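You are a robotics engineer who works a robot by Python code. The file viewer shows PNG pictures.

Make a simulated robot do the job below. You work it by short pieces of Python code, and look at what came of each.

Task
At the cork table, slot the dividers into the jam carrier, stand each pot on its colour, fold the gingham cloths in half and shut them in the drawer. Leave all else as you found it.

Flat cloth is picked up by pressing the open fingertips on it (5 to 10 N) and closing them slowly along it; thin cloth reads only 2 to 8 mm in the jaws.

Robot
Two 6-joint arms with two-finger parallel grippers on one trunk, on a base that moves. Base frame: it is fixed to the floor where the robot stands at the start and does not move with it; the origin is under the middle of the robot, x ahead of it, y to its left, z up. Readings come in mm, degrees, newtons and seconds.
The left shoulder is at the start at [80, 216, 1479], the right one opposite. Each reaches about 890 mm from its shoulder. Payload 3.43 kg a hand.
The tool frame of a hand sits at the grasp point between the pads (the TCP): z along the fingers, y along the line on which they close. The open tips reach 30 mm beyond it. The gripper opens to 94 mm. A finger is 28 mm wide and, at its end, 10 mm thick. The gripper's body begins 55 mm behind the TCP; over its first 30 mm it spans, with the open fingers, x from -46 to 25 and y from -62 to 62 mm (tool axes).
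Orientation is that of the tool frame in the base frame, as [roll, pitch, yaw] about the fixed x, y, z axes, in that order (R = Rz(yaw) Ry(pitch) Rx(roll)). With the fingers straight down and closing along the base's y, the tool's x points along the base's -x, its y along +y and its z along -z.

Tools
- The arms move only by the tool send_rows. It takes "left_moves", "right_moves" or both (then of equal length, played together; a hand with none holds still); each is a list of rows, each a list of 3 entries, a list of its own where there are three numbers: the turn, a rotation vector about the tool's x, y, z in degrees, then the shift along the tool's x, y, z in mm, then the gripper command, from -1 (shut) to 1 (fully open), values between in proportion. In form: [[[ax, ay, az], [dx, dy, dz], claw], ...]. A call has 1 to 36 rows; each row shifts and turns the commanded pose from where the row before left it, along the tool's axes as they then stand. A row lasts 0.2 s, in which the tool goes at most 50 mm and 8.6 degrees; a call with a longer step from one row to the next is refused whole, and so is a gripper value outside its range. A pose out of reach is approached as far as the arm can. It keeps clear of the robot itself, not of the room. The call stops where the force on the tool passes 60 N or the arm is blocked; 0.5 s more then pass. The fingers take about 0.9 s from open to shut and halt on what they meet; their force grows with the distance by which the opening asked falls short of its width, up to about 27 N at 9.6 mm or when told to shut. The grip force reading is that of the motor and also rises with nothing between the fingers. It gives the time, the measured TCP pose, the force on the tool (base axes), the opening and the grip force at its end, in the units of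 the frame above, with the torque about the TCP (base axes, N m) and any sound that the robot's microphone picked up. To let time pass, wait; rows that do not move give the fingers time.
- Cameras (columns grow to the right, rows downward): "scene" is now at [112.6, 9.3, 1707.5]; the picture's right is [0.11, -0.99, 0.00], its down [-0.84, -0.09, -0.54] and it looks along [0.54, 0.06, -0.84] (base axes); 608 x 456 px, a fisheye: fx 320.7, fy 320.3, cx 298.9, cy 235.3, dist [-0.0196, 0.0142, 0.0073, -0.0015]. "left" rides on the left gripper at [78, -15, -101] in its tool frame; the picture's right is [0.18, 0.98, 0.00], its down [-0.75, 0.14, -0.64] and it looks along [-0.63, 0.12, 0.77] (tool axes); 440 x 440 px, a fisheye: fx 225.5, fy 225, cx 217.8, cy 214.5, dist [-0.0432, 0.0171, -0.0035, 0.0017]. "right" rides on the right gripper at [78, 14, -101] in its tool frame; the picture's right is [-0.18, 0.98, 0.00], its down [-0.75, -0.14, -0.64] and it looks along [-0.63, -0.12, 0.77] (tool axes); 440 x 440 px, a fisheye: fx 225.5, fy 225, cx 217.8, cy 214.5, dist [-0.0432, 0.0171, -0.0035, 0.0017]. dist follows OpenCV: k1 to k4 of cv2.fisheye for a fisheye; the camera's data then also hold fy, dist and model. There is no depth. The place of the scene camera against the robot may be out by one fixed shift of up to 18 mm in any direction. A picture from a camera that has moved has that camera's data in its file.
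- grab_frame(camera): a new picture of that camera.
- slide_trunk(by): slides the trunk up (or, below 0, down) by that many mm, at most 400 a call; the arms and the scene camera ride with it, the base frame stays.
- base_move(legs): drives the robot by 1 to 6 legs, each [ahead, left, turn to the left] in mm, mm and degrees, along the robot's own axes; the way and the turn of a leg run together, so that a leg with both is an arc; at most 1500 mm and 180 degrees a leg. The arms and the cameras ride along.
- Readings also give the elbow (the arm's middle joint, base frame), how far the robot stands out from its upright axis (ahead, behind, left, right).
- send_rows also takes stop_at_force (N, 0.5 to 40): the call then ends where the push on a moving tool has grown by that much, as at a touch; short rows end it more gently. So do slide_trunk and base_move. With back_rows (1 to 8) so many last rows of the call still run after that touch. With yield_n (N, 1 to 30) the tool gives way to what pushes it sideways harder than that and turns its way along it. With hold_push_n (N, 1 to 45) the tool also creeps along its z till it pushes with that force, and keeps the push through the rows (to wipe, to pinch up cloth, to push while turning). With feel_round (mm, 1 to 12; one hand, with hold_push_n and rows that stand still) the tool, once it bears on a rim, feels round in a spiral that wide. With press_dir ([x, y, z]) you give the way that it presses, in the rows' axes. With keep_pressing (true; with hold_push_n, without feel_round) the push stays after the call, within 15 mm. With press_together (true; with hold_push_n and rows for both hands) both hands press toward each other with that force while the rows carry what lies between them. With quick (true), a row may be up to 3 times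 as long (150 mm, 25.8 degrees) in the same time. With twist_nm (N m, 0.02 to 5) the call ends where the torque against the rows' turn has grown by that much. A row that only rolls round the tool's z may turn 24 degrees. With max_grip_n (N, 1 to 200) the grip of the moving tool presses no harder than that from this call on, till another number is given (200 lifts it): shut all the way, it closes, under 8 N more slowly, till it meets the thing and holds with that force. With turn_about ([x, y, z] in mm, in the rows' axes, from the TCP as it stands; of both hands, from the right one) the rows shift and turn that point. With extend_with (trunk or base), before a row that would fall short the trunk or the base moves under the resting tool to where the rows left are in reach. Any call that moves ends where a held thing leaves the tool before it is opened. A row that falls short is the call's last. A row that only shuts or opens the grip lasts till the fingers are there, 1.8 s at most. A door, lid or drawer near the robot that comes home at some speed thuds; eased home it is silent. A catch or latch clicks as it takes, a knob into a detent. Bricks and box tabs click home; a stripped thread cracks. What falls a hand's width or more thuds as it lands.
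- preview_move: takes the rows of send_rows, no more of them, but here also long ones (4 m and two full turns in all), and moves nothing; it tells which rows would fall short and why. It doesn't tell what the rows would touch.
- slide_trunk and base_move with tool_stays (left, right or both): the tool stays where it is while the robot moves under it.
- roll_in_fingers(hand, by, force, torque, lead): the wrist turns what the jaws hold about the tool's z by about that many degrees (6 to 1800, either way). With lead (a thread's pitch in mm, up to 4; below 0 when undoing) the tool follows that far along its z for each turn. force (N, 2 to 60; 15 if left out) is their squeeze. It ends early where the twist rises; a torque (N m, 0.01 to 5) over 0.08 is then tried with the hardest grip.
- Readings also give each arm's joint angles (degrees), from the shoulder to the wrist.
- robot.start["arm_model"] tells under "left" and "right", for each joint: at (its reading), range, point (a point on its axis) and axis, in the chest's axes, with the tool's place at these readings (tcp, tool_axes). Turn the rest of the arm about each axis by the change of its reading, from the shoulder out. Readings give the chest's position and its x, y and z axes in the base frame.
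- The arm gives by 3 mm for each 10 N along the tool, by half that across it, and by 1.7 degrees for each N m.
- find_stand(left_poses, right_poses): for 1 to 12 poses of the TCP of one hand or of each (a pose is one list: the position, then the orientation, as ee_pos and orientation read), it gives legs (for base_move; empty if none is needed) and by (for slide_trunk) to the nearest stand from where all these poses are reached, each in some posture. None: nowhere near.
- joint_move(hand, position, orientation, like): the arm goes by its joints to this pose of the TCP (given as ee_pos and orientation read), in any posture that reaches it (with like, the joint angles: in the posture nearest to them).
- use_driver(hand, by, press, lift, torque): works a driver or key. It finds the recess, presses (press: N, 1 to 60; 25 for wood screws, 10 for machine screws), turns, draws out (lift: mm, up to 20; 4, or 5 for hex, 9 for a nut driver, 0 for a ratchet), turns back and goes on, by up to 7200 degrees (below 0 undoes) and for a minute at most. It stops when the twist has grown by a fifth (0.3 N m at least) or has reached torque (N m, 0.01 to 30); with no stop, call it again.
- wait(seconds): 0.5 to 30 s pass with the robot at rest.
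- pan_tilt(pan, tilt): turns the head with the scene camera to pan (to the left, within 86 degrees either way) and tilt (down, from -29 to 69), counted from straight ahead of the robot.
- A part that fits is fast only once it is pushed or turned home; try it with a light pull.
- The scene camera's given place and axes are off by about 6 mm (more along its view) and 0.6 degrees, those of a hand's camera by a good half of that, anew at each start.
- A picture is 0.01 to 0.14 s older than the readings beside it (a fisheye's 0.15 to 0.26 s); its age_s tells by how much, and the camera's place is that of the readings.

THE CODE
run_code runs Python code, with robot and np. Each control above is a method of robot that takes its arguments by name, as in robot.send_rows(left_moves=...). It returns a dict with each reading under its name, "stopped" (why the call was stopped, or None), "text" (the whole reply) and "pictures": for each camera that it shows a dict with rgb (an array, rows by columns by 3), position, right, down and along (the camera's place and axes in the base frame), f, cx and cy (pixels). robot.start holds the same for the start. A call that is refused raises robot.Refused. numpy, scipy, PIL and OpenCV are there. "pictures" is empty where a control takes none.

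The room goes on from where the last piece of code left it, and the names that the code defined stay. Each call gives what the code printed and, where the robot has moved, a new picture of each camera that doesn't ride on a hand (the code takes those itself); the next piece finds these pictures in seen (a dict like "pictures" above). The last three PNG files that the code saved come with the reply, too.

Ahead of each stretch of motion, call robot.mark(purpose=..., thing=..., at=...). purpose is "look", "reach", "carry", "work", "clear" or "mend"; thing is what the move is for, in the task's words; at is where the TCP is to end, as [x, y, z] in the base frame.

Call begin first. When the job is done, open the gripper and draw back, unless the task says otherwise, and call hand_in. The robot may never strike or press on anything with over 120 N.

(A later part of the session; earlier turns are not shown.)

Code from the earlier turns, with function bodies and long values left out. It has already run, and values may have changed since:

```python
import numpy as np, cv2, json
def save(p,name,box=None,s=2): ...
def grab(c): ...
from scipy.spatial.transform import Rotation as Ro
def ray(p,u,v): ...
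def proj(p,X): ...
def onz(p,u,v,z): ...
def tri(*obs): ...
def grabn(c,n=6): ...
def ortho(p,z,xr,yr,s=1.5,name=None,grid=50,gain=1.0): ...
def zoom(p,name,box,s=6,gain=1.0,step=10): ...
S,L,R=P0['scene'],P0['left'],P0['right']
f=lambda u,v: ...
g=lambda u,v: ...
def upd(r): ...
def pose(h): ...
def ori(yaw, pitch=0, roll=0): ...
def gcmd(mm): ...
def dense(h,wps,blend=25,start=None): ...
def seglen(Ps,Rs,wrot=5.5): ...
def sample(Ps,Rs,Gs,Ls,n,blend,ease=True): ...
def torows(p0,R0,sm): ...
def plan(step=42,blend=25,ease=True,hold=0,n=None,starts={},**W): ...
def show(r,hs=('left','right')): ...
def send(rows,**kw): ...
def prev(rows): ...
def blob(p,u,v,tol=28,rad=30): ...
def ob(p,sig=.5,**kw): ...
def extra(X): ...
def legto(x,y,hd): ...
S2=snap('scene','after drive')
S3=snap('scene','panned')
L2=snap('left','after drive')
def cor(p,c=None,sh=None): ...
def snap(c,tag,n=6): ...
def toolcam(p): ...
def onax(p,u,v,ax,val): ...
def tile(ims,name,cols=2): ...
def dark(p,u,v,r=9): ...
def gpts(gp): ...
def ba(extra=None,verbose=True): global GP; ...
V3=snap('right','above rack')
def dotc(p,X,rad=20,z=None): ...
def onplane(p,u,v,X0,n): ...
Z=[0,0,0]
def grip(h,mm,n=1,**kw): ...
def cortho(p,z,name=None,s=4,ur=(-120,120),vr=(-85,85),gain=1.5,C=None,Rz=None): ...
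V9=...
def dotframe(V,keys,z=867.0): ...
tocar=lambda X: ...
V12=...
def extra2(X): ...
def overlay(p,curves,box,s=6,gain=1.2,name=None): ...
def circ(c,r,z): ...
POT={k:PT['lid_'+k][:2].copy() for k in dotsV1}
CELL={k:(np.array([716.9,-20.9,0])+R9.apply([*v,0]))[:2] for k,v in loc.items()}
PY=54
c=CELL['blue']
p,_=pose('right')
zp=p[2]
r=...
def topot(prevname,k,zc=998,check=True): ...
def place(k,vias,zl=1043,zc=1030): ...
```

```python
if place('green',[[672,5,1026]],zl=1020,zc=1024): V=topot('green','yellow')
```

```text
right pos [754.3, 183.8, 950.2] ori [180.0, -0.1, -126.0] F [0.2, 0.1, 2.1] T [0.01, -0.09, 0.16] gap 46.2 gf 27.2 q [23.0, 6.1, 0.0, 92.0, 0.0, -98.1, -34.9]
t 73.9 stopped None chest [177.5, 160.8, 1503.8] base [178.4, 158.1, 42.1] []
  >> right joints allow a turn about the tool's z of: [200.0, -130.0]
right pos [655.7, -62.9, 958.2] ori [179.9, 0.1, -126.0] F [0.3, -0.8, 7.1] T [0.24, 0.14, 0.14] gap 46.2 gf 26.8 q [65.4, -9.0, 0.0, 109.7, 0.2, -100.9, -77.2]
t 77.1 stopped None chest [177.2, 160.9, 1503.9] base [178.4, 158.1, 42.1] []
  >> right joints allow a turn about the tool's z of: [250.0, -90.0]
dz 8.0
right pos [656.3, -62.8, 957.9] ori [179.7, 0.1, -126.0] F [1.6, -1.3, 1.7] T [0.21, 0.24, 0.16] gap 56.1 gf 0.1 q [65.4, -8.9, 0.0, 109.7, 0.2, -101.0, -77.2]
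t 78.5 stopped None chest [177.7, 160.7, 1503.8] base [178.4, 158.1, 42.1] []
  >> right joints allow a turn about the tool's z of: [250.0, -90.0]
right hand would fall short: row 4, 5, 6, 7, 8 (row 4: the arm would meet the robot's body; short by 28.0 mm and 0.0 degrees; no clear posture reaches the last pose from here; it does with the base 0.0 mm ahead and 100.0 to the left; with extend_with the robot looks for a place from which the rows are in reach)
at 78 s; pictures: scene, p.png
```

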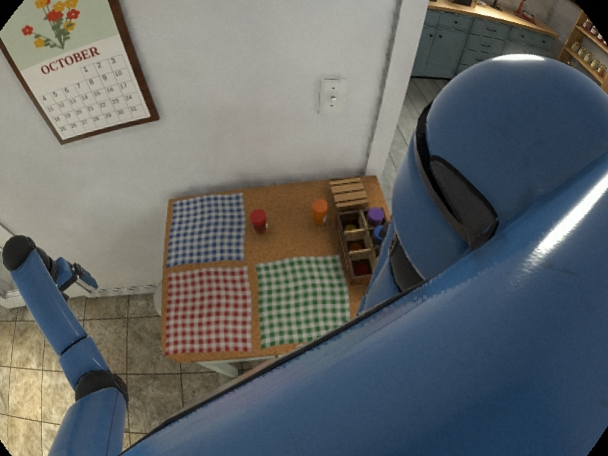

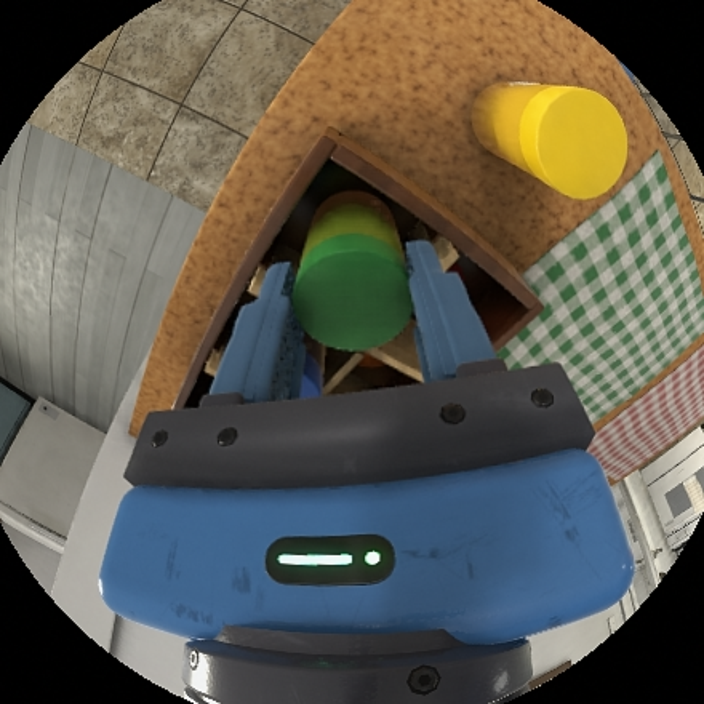

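```python
def topot2(prevname,k,zc=998):
    p,_=pose('right');b=POT[k];d=np.r_[b-p[:2],0];d/=np.linalg.norm(d)
    rows=plan(right=[([p[0],p[1],zc],None,56),([b[0]-10*d[0],b[1]-10*d[1],zc],ori(PY),64),([b[0],b[1],984],None),([b[0],b[1],950],None)],blend=14,step=38)
    tx=robot.preview_move(**rows)['text']
    if 'every row' not in tx: print(tx);return None
    robot.mark(purpose='reach',thing=k+' pot',at=[b[0],b[1],950])
    r=send(rows)
    V=snap('right','round '+k,3)
    tile([zoom(V,None,(0,0,440,440),1.6,step=1000),overlay(V,[circ(b,23,939.3),circ(b,22.5,862)],(150,110,290,240),3)],'r.png')
    return V
def place(k,vias,zl=1043,zc=1030):
    r=grip('right',30);c=CELL[k];p,_=pose('right');zp=p[2]
    if not 42<r['right_finger_gap']<49: print('bad grip');return False
    rows=plan(right=[([p[0],p[1],zl],None,30)]+[(v,None) for v in vias]+[([c[0],c[1],zc],None),([c[0],c[1],zp+7.5+8],None)],blend=14,step=36)
    rows['right_moves']+=[[Z,[0,0,5],gcmd(30)],[Z,[0,0,3],gcmd(30)]]
    tx=robot.preview_move(**rows)['text']
    if 'every row' not in tx: print(tx);return False
    robot.mark(purpose='carry',thing=k+' pot',at=[c[0],c[1],zp+7.5])
    r=send(rows);print('dz',r['right_ee_pos'][2]-zp)
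    V=snap('right',k+' placed',3);save(V,'p.png',None,1.6)
    return r['stopped'] is None and r['right_ee_pos'][2]-zp<9.5 and r['right_wrist_force'][2]<12
V=topot2('green','orange')
```

```text
right pos [820.2, 120.2, 948.1] ori [179.9, 0.0, -126.0] F [0.2, 0.5, 1.3] T [-0.01, -0.03, 0.24] gap 65.2 gf 0.2 q [33.7, 14.1, 0.0, 81.1, 0.1, -95.3, -45.5]
t 81.2 stopped None chest [177.7, 161.0, 1503.8] base [178.4, 158.1, 42.1] []
  >> right joints allow a turn about the tool's z of: [210.0, -120.0]
at 81 s; pictures: scene, r.png
```

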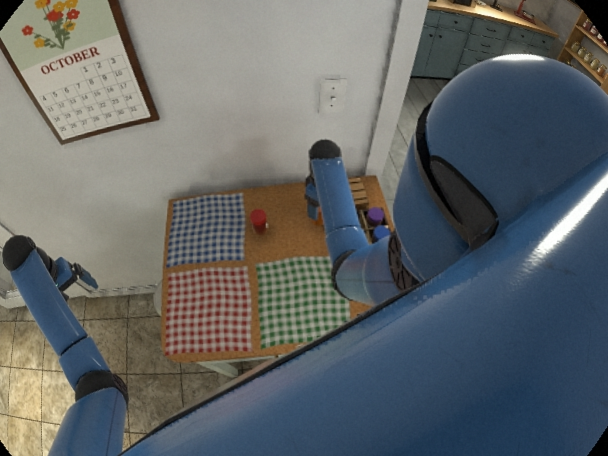

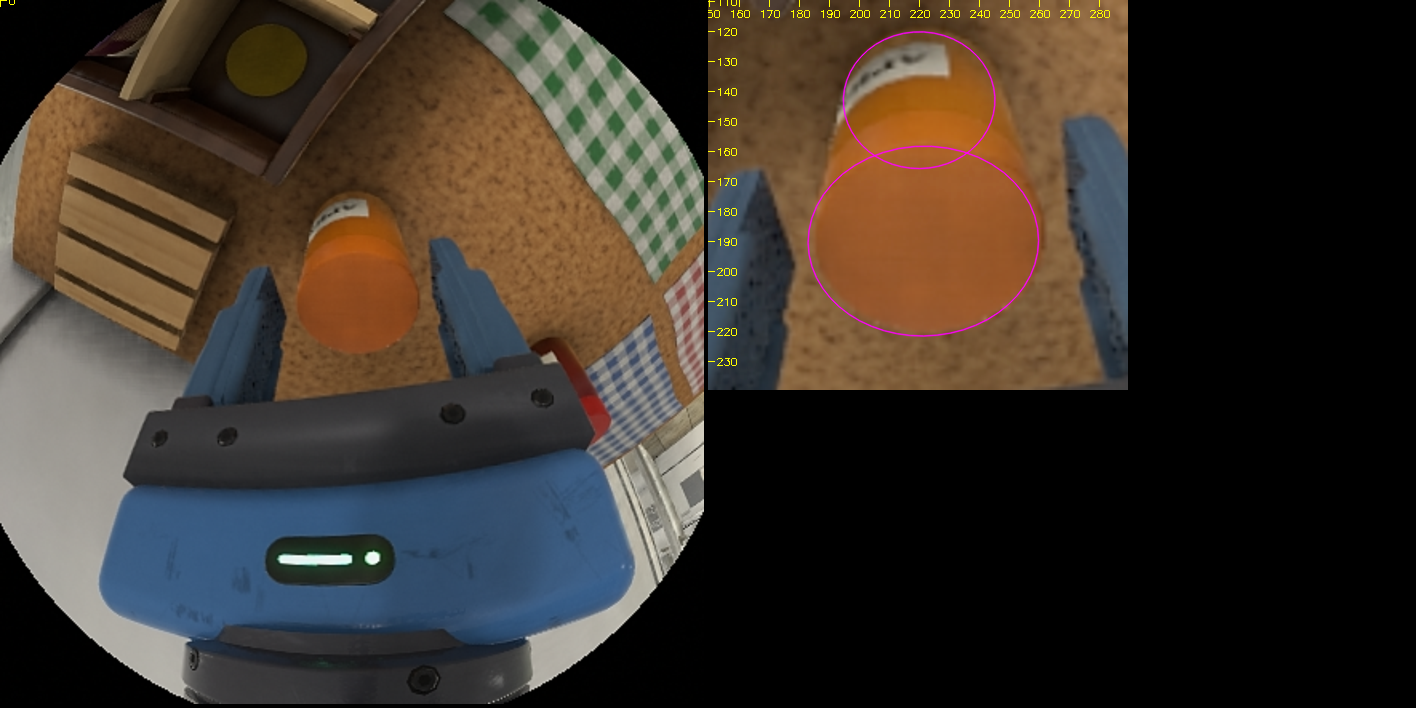

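```python
if place('orange',[],zl=1022,zc=1024): V=topot('orange','red')
```

```text
right pos [820.3, 120.3, 948.8] ori [179.9, 0.0, -126.0] F [-0.6, -0.1, 1.8] T [0.05, -0.07, 0.26] gap 45.9 gf 26.8 q [33.7, 14.2, 0.0, 81.1, 0.0, -95.4, -45.5]
t 82.0 stopped None chest [177.3, 160.9, 1503.8] base [178.4, 158.1, 42.1] []
  >> right joints allow a turn about the tool's z of: [210.0, -120.0]
right pos [711.1, 11.5, 956.9] ori [179.8, -0.1, -126.0] F [0.2, -0.3, 1.0] T [-0.07, -0.13, 0.13] gap 45.9 gf 26.8 q [49.6, -3.6, 0.0, 104.2, 0.0, -100.8, -61.4]
t 84.7 stopped None chest [177.4, 160.7, 1503.8] base [178.4, 158.1, 42.0] []
  >> right joints allow a turn about the tool's z of: [230.0, -110.0]
dz 8.100000000000023
right pos [711.7, 11.7, 955.5] ori [179.8, -0.1, -126.0] F [0.5, -0.5, 2.9] T [0.05, -0.12, 0.2] gap 55.9 gf 0.0 q [49.5, -3.6, 0.0, 104.0, 0.0, -100.6, -61.4]
t 85.5 stopped None chest [177.9, 160.7, 1503.8] base [178.4, 158.1, 42.1] []
  >> right joints allow a turn about the tool's z of: [230.0, -110.0]
right pos [784.4, 300.6, 949.9] ori [-179.8, 0.2, -126.1] F [-0.1, -0.9, 1.1] T [0.06, -0.2, 0.15] gap 65.0 gf 0.1 q [10.7, 18.8, 0.0, 74.7, -0.1, -93.2, -22.5]
t 88.6 stopped None chest [177.5, 161.2, 1503.8] base [178.4, 158.1, 42.1] []
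  >> right joints allow a turn about the tool's z of: [190.0, -150.0]
at 89 s; pictures: scene, p.png, r.png
```

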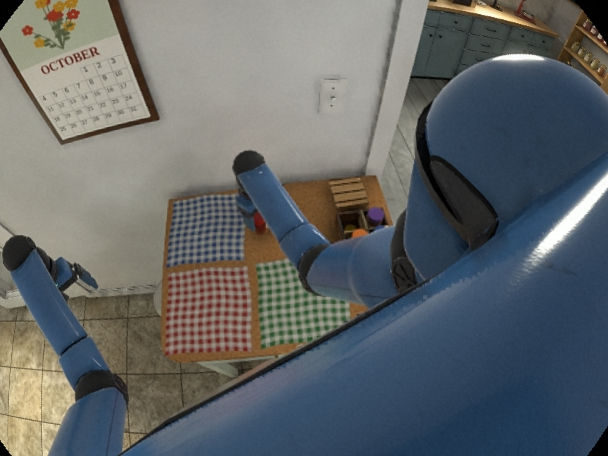

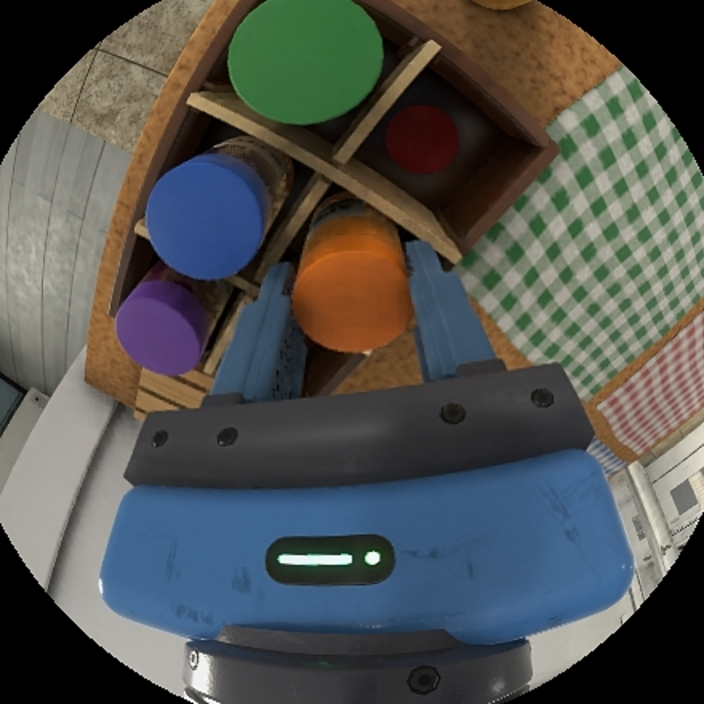

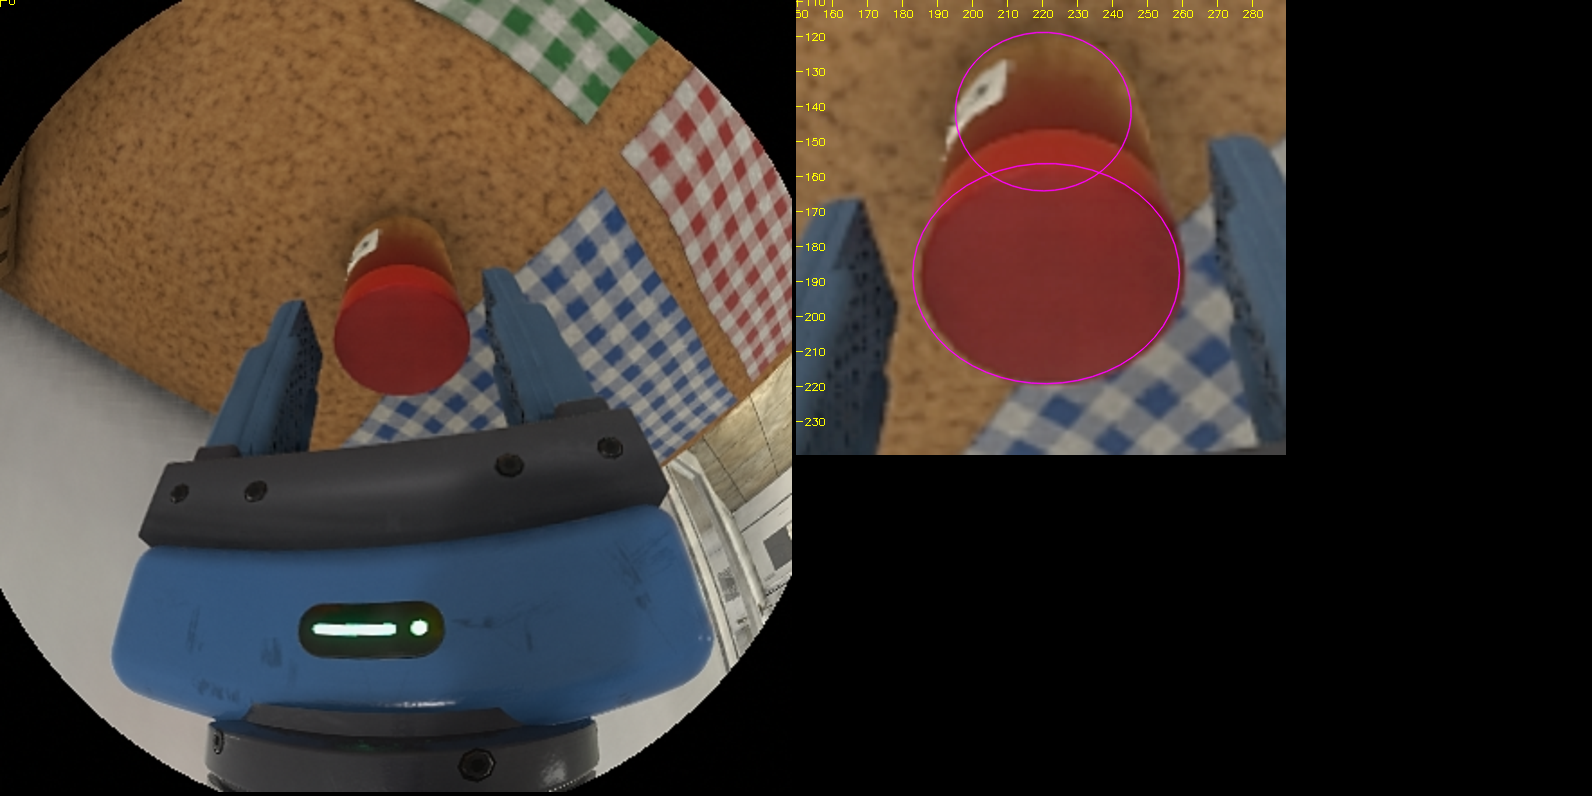

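```python
ok=place('red',[[662,95,1022]],zl=1000,zc=1022);print(ok)
```

```text
right pos [784.6, 300.6, 950.4] ori [-179.8, 0.2, -126.1] F [-0.3, -0.4, 2.8] T [-0.02, -0.23, 0.18] gap 46.2 gf 27.0 q [10.7, 18.9, 0.0, 74.7, -0.1, -93.3, -22.5]
t 89.4 stopped None chest [177.3, 160.9, 1503.8] base [178.4, 158.1, 42.1] []
  >> right joints allow a turn about the tool's z of: [190.0, -150.0]
right hand would fall short: row 14, 15, 16, 17 (row 14: the arm would meet the robot's body; short by 20.0 mm and 0.0 degrees; the last pose is in reach with the trunk moved by -50.0 mm; with extend_with the robot looks for a place from which the rows are in reach)
False
at 89 s; pictures: scene
```

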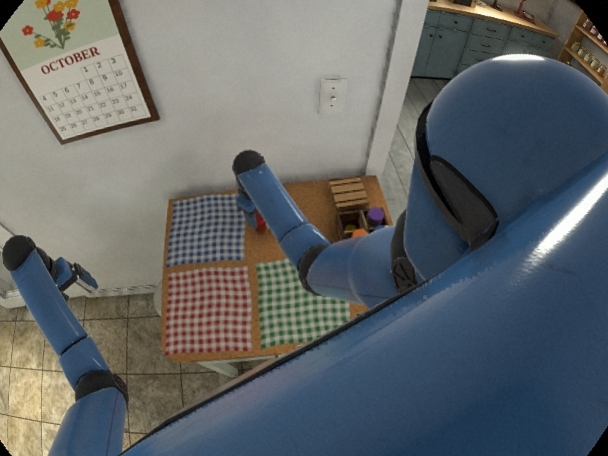

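```python
tile([zoom(V9,None,(350,70,440,290),4.5,1.4),zoom(V12,None,(350,70,440,290),4.5,1.4)],'a.png')
TY=7.9
Rt=Ro.from_euler('z',TY,degrees=True)
ZT=860
for p,uv in [(S3,(165,195.5)),(S3,(161,353)),(S3,(376,170.5)),(S2,(366,187)),(S2,(262,302)),(L2,(50,218)),(V3,(132,37)),(V9,(392,150)),(V9,(362,245)),(R,(400,104.5)),(R,(320,113.5))]:
    print(p['tag'],onz(cor(p),*uv,ZT))
ortho(cor(S3),ZT+2,(330,1050),(-220,720),1.15,'b.png');
```

```text
panned [905.7 641.9 860. ]
panned [381.2 553.7 860. ]
panned [1008.8  -86.9  860. ]
after drive [910.3 634.3 860. ]
after drive [382.7 543.4 860. ]
after drive [896.2 641.2 860. ]
above rack [1009.7  -88.   860. ]
s1 over carrier [441.3   5.4 860. ]
s1 over carrier [416.2 199.  860. ]
start [429.4   7.6 860. ]
start [ 444.4 -113.9  860. ]
at 89 s; pictures: a.png, b.png
```

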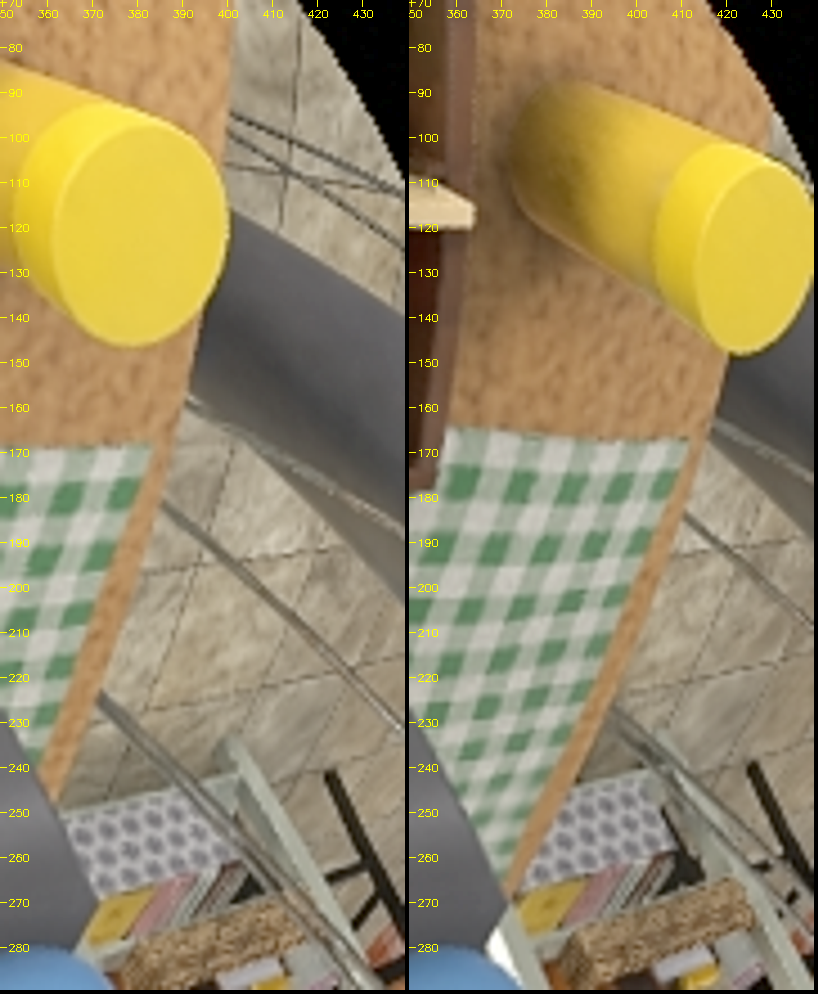

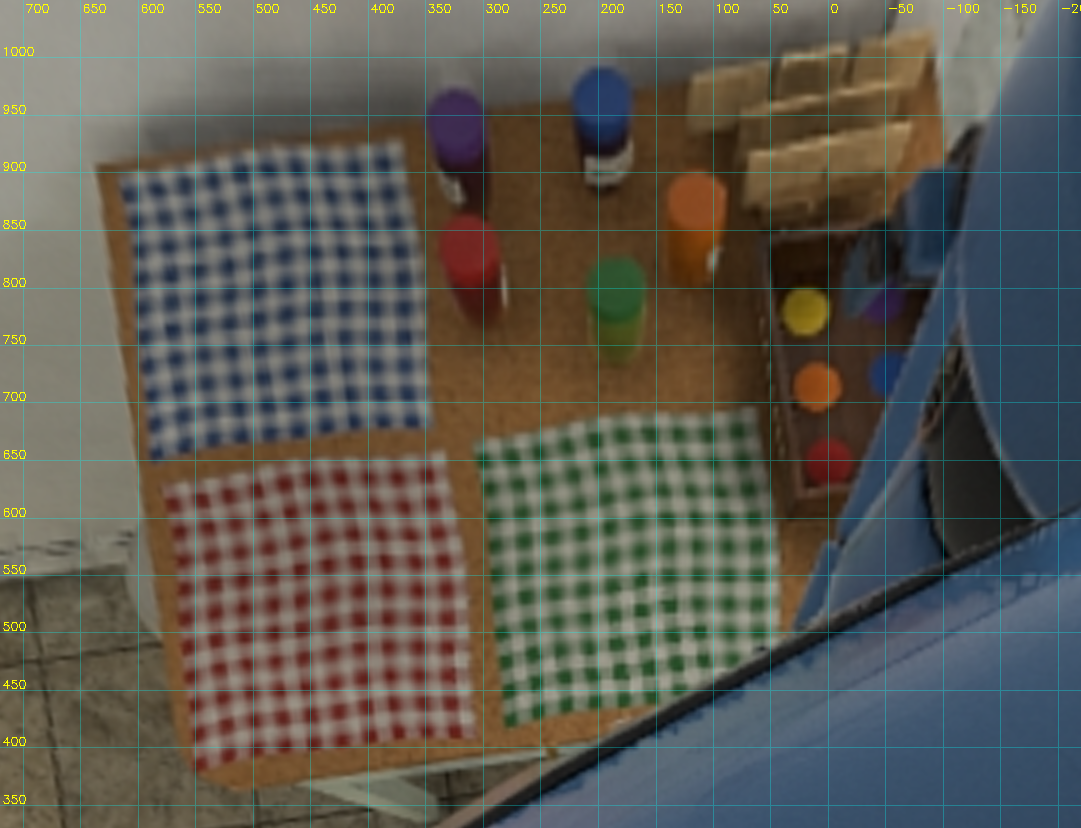

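```python
Rb=Ro.from_euler('z',42.1,degrees=True);B0=np.array([178.4,158.1,0])
q=cor(V9);cp=Rb.inv().apply(q['position']-B0);print('cam in robot frame',cp)
for uv in [(401,116),(439,137),(392,158),(439,187),(405,168),(439,203),(401,95),(439,111),(401,99),(439,125),(386,182),(439,232),(372,223),(430,287)]:
    d=Rb.inv().apply(ray(q,*uv));h=d[:2]/np.linalg.norm(d[:2]);s=-(cp[:2]@h);c=cp[:2]+s*h
    print(uv,'az %.1f'%np.degrees(np.arctan2(h[1],h[0])),'closest to axis',c,'z there %.0f'%(cp[2]+s*d[2]/np.linalg.norm(d[:2])))
print('handle R post base',tri((cor(S),264.7,306.5),(cor(R),417.8,96)))
print('handle R corner',tri((cor(S),264.7,316),(cor(R),418.5,79.5)))
print('drawer front lower right',onz(cor(R),294,102,770),onz(cor(R),294,102,750))
tile([zoom(R,None,(280,60,440,130),6.5,1.2),zoom(S,None,(200,290,360,330),6.5,1.2),zoom(S2,None,(270,330,430,415),6.5,1.2)],'a.png',1)
```

```text
cam in robot frame [ 211.9 -513.2 1093.8]
(401, 116) az 129.8 closest to axis [-127.1 -105.8] z there 578
(439, 137) az 130.4 closest to axis [-130.3 -110.8] z there 739
(392, 158) az 115.9 closest to axis [-30.4 -14.8] z there 601
(439, 187) az 119.3 closest to axis [-58.1 -32.7] z there 798
(405, 168) az 116.3 closest to axis [-34.  -16.8] z there 666
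(439, 203) az 116.3 closest to axis [-33.7 -16.7] z there 825
(401, 95) az 136.5 closest to axis [-155.8 -164.1] z there 577
(439, 111) az 137.0 closest to axis [-157.4 -168.7] z there 730
(401, 99) az 135.2 closest to axis [-151.3 -152.2] z there 576
(439, 125) az 133.4 closest to axis [-144.2 -136.2] z there 733
(386, 182) az 108.7 closest to axis [34.2 11.6] z there 640
(439, 232) az 111.5 closest to axis [8.7 3.4] z there 877
(372, 223) az 97.1 closest to axis [145.2  18.2] z there 728
(430, 287) az 102.3 closest to axis [95.  20.8] z there 970
handle R post base (array([430.4, 151.5, 763.6]), [array([-0. , -0.1]), array([-0.1, -0.2])])
handle R corner (array([397.9, 146.1, 767.2]), [array([0. , 0.1]), array([0.1, 0.2])])
drawer front lower right [ 451.7 -116.   770. ] [ 456.6 -109.9  750. ]
at 89 s; pictures: a.png
```

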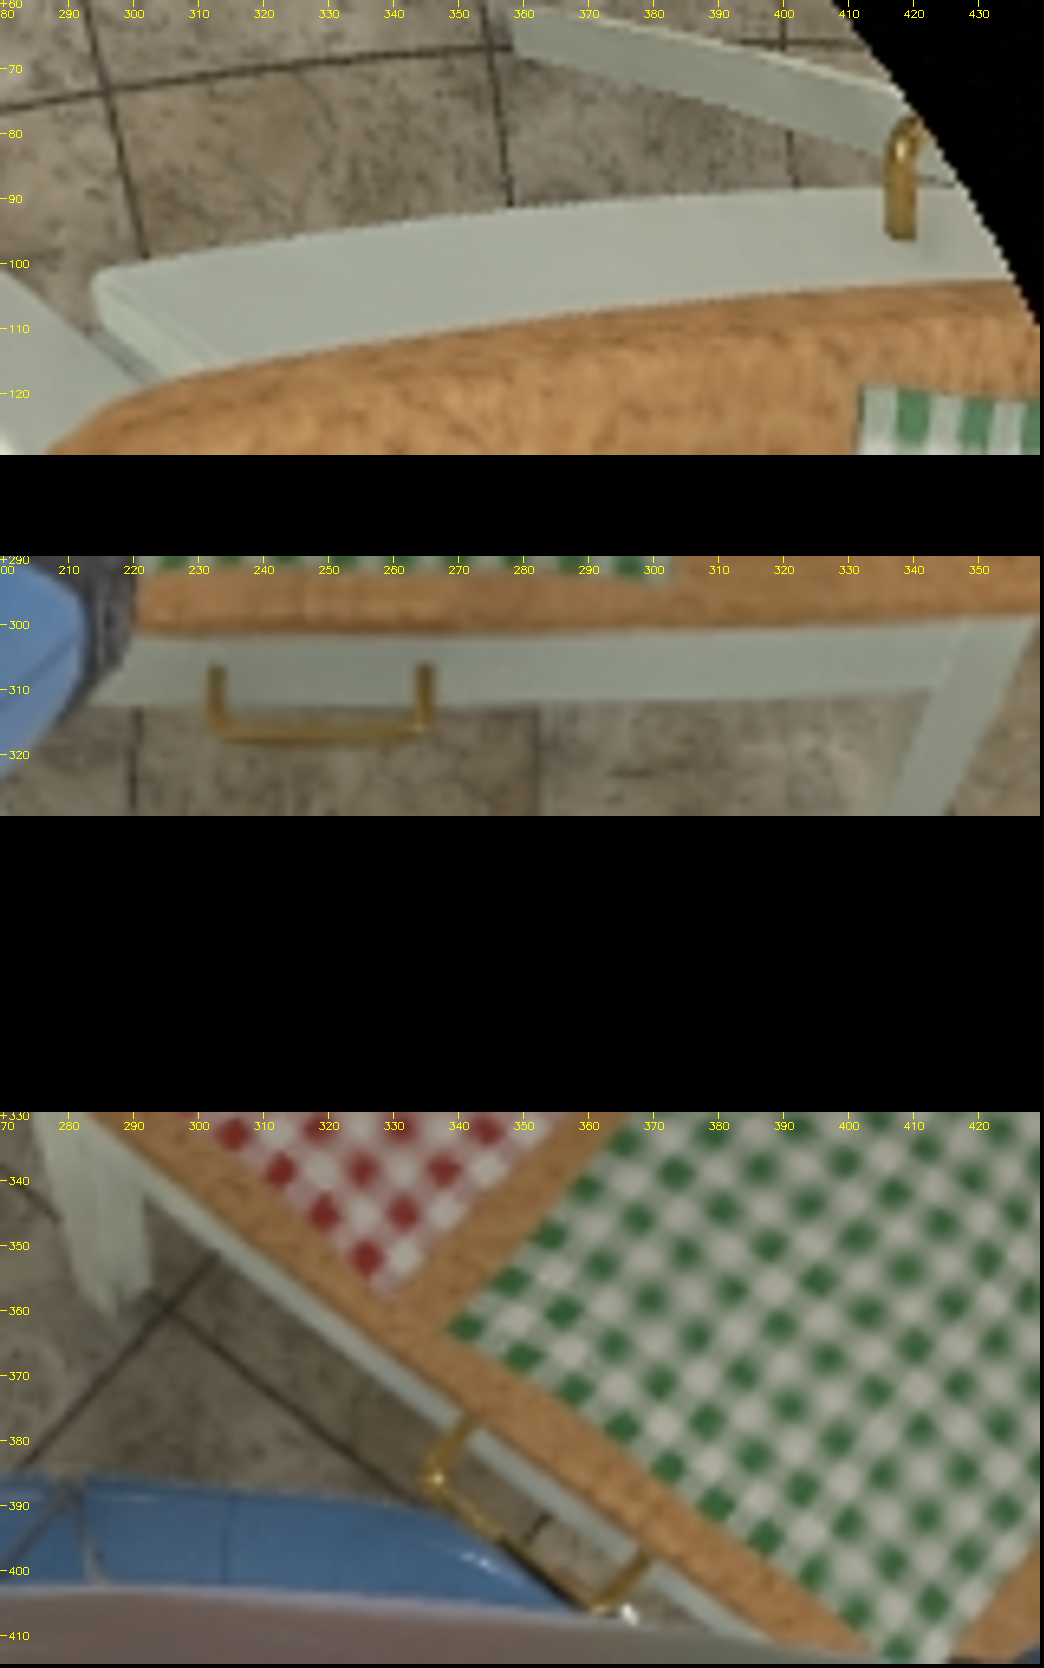

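```python
TY=8.1;Rt=Ro.from_euler('z',TY,degrees=True);O=np.array([408.,198,0])
def W(u,v,z=0): return O+Rt.apply([u,v,z])
def Tb(X): return Rt.inv().apply(np.array(X,float)-O)
b=W(-295,40);print(b)
c=np.r_[CELL['red'],1050.]
pre=B0+Rb.apply(Rt.inv().apply(c-b));print(pre)
p,_=pose('right')
rows=plan(right=[([p[0],p[1],985],None,30),(pre,ori(PY+34))],blend=20,step=36)
prev(rows)
robot.mark(purpose='carry',thing='red pot',at=[c[0],c[1],958])
r=send(rows)
leg=legto(b[0],b[1],TY);print(leg)
r=upd(robot.base_move(legs=[leg]));show(r)
V=snap('right','red over cell',3);save(V,'r.png',None,2)
```

```text
[110.3 196.    0. ]
[ 732.1  296.7 1050. ]
every row is in reach
right pos [732.3, 297.1, 1049.6] ori [-179.9, -0.2, -92.1] F [0.9, -0.1, -2.0] T [0.09, 0.04, 0.16] gap 46.2 gf 26.7 q [7.4, 13.5, 0.0, 100.4, -0.3, -113.9, -53.2]
t 91.7 stopped None chest [177.9, 160.9, 1503.8] base [178.4, 158.1, 42.1] []
  >> right joints allow a turn about the tool's z of: [220.0, -110.0]
[-46.24644772307965, 64.1753210858817, -34.0]
left pos [667.9, 507.7, 1094.5] ori [-180.0, 0.0, -171.5] F [0.1, -0.1, -1.0] T [-0.04, 0.09, 0.14] gap 93.9 gf 0.0 q [0.8, 29.7, 0.0, 83.8, 0.0, -113.4, -0.8]
right pos [646.9, 4.8, 1049.7] ori [-179.8, -0.2, -125.9] F [-0.4, -2.1, -1.4] T [0.17, -0.2, 0.17] gap 46.2 gf 27.4 q [7.4, 13.5, 0.0, 100.3, -0.3, -113.8, -53.1]
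t 94.2 stopped None chest [109.8, 198.8, 1503.8] base [111.0, 199.5, 8.5] []
at 94 s; pictures: scene, r.png
```

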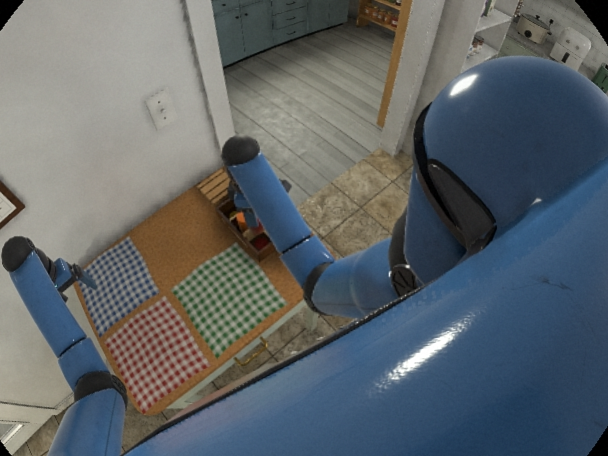

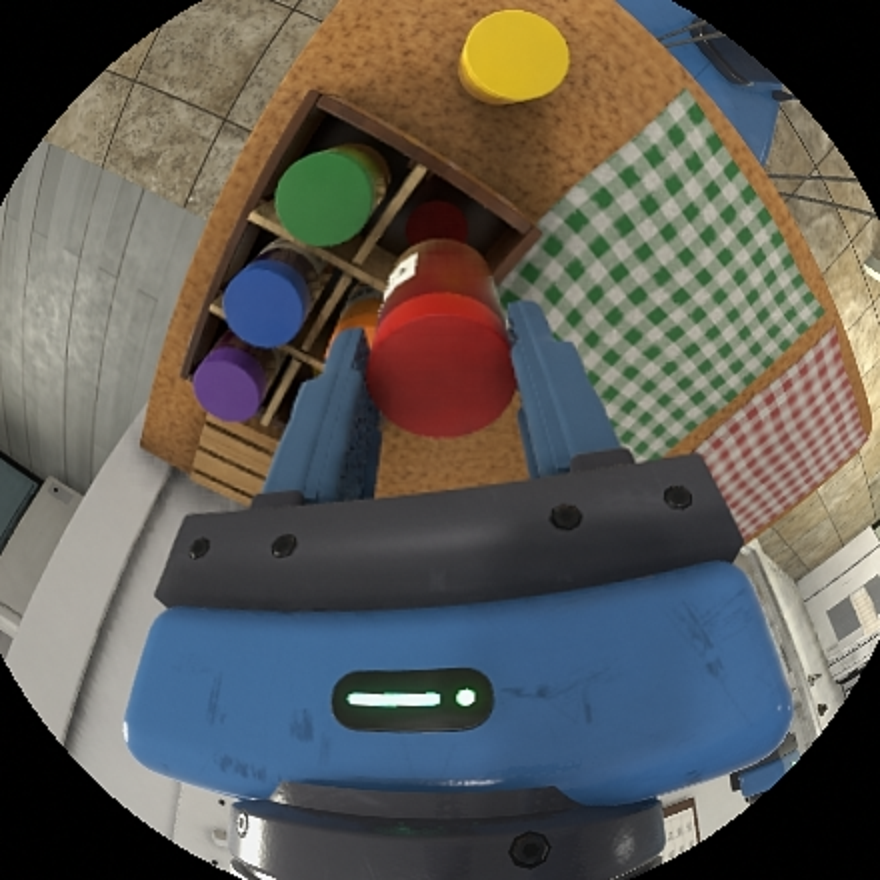

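```python
VR=V
cs=[circ(CELL[k],23,947) for k in('green','blue','purple','orange')]+[circ(POT['yellow'],23,939.3),circ(CELL['red'],20,868)]
overlay(V,cs,(80,0,300,220),4.5,name='a.png');
```

```text
at 94 s; pictures: a.png
```

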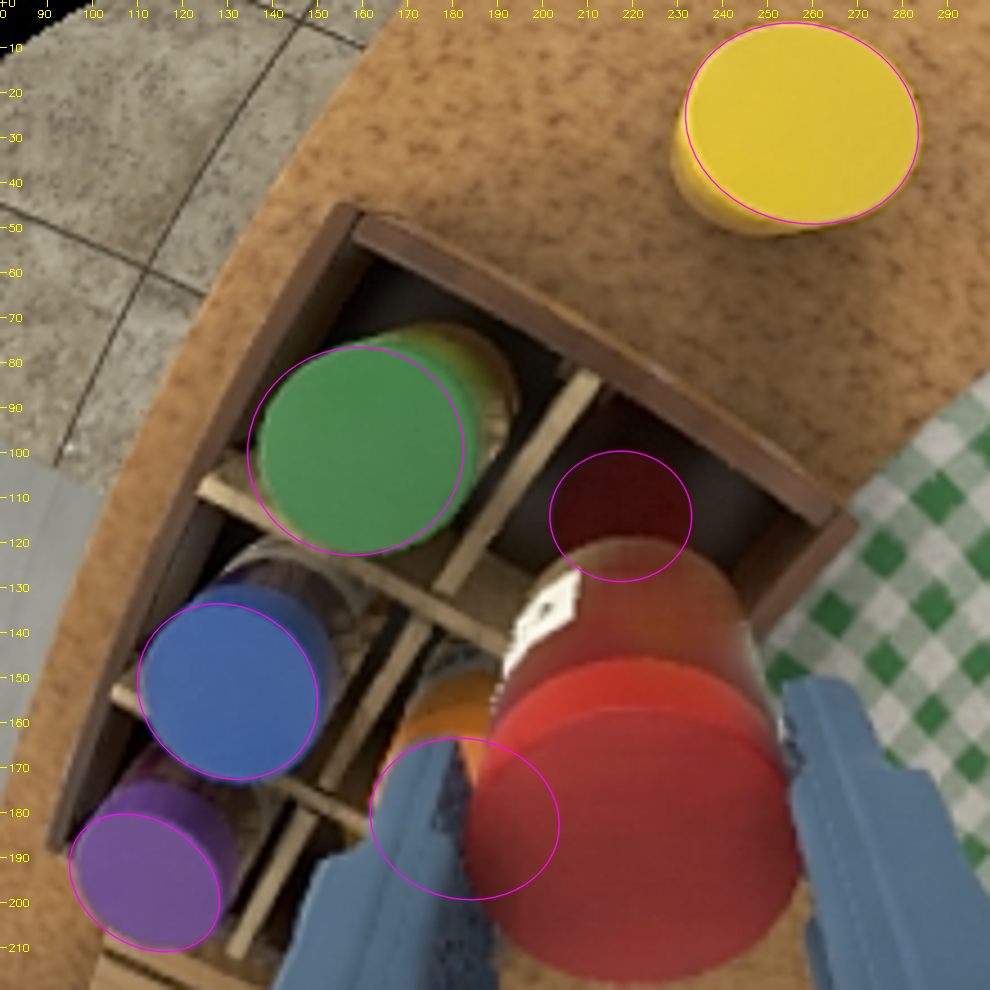

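```python
c=CELL['red'];zp=950.4
rows=plan(right=[([c[0],c[1],1028],ori(PY),30),([c[0],c[1],zp+7.3+8],None)],blend=8,step=30)
rows['right_moves']+=[[Z,[0,0,5],gcmd(30)],[Z,[0,0,3],gcmd(30)]]
prev(rows)
robot.mark(purpose='carry',thing='red pot',at=[c[0],c[1],958])
r=send(rows);print('dz',r['right_ee_pos'][2]-zp)
V=snap('right','red placed',3);save(V,'p.png',None,1.6)
if r['stopped'] is None and r['right_ee_pos'][2]-zp<9.5 and r['right_wrist_force'][2]<12: V=topot('red','yellow')
```

```text
every row is in reach
right pos [647.2, 1.9, 958.5] ori [-179.9, -0.2, -125.9] F [-1.4, -1.7, 3.8] T [0.14, -0.12, 0.12] gap 46.3 gf 27.2 q [7.8, 11.2, 0.0, 86.9, -0.2, -98.1, -53.5]
t 95.7 stopped None chest [110.0, 199.1, 1503.8] base [111.0, 199.5, 8.5] []
  >> right joints allow a turn about the tool's z of: [220.0, -110.0]
dz 8.100000000000023
right pos [647.5, 1.8, 957.9] ori [-179.9, -0.1, -125.9] F [-0.4, -1.5, 1.8] T [0.06, -0.16, 0.11] gap 56.1 gf 0.1 q [7.8, 11.2, 0.0, 86.8, -0.2, -98.0, -53.5]
t 96.3 stopped None chest [110.2, 199.1, 1503.8] base [111.0, 199.5, 8.5] []
  >> right joints allow a turn about the tool's z of: [220.0, -110.0]
right pos [543.2, -47.7, 949.4] ori [179.9, 0.1, -125.9] F [0.0, -0.7, 1.5] T [0.01, 0.0, 0.02] gap 64.3 gf 0.1 q [16.5, -4.8, 0.0, 104.2, 0.1, -99.4, -62.2]
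t 98.3 stopped None chest [110.2, 199.2, 1503.8] base [111.0, 199.5, 8.5] []
  >> right joints allow a turn about the tool's z of: [230.0, -110.0]
at 98 s; pictures: scene, p.png, r.png
```

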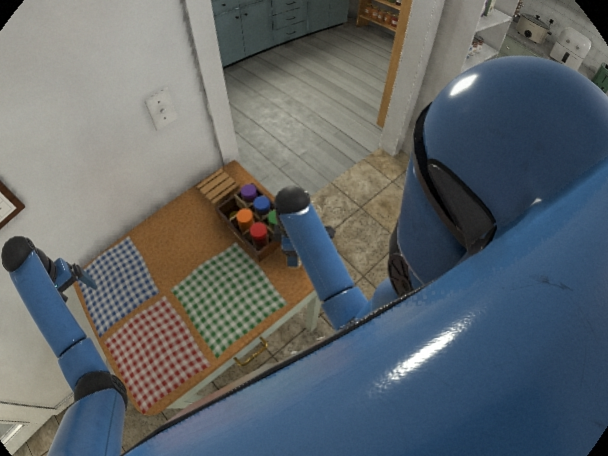

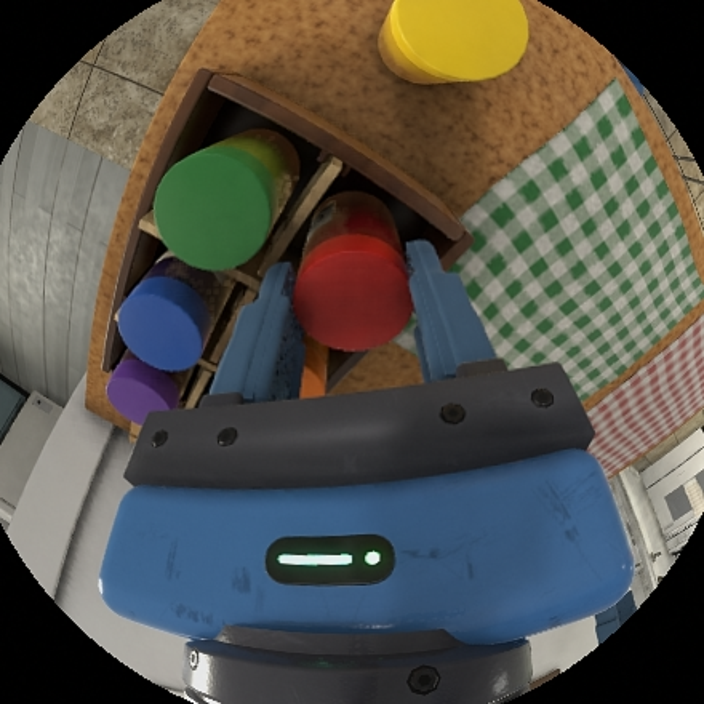

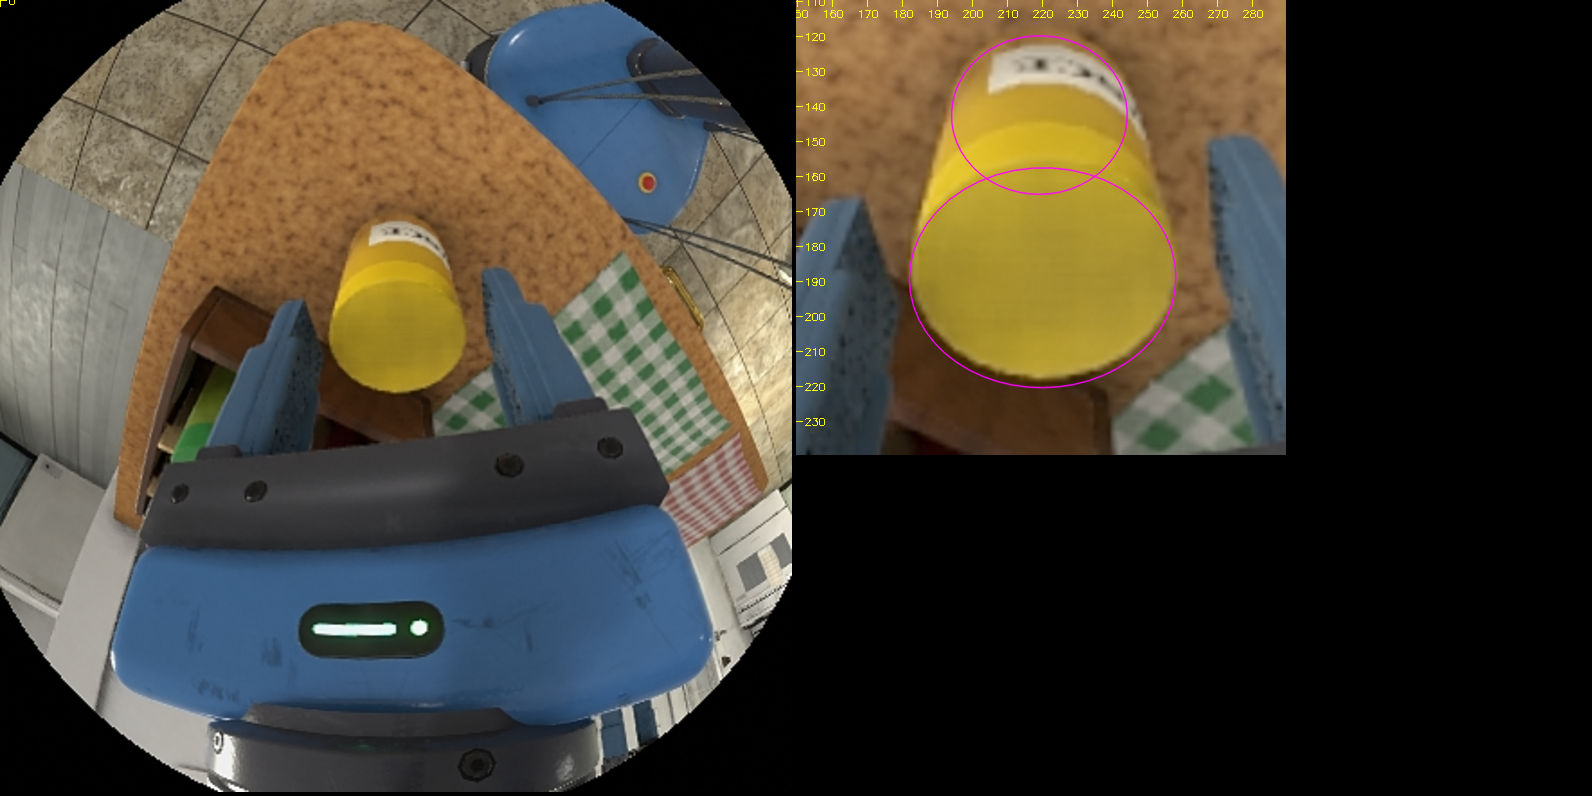

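```python
VY=V
ok=place('yellow',[[612,72,1022],[745,88,1024]],zl=1012,zc=1024);print(ok)
```

```text
right pos [543.3, -47.6, 949.2] ori [180.0, 0.1, -125.9] F [0.2, -0.6, 1.4] T [0.02, 0.05, -0.02] gap 45.6 gf 27.1 q [16.5, -4.8, 0.0, 104.1, 0.1, -99.3, -62.2]
t 99.3 stopped None chest [109.9, 199.2, 1503.8] base [111.0, 199.5, 8.5] []
  >> right joints allow a turn about the tool's z of: [230.0, -110.0]
right pos [777.0, 21.1, 957.5] ori [179.9, 0.1, -125.9] F [0.6, -1.1, -0.1] T [0.07, -0.12, 0.29] gap 45.6 gf 26.6 q [6.1, 36.4, 0.0, 47.3, 0.1, -83.8, -51.8]
t 103.4 stopped None chest [110.3, 199.1, 1503.8] base [111.0, 199.5, 8.5] []
  >> right joints allow a turn about the tool's z of: [220.0, -120.0]
dz 8.299999999999955
True
at 103 s; pictures: scene, p.png
```

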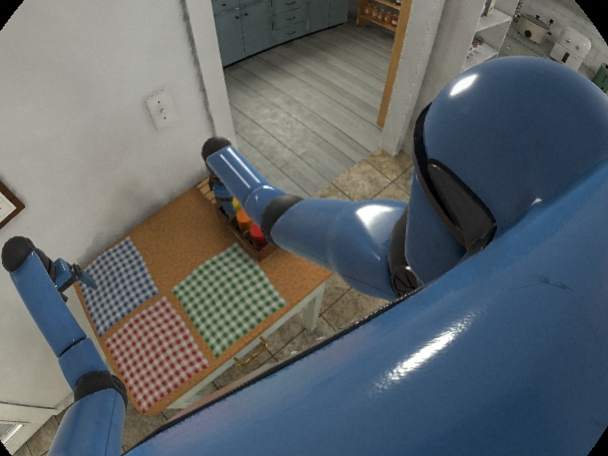

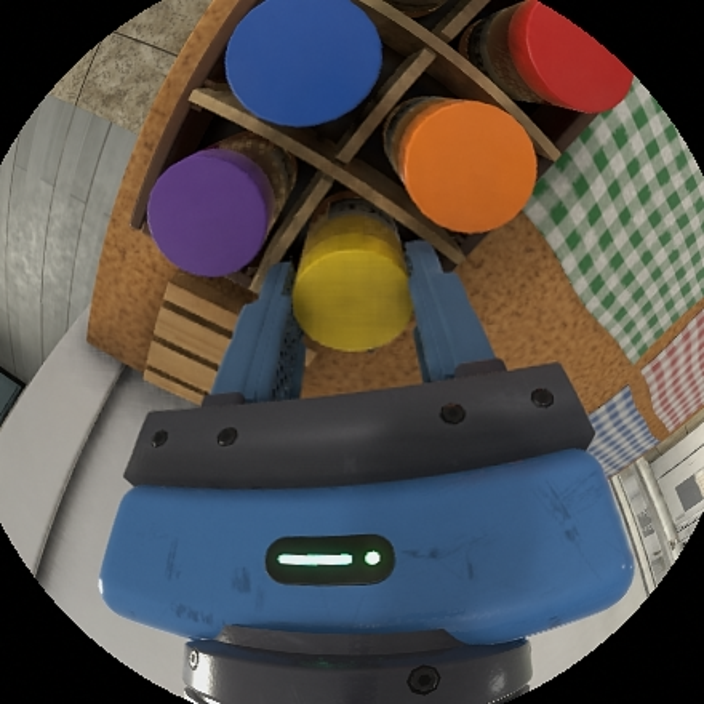

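```python
S5=snap('scene','P panned');L3=snap('left','at P')
zoom(VY,'a.png',(250,0,440,200),5.5,1.2)
zoom(S5,'b.png',(200,310,310,390),9,1.2,5)
save(L3,'l.png',None,2.2)
```

```text
at 103 s; pictures: a.png, b.png, l.png
```

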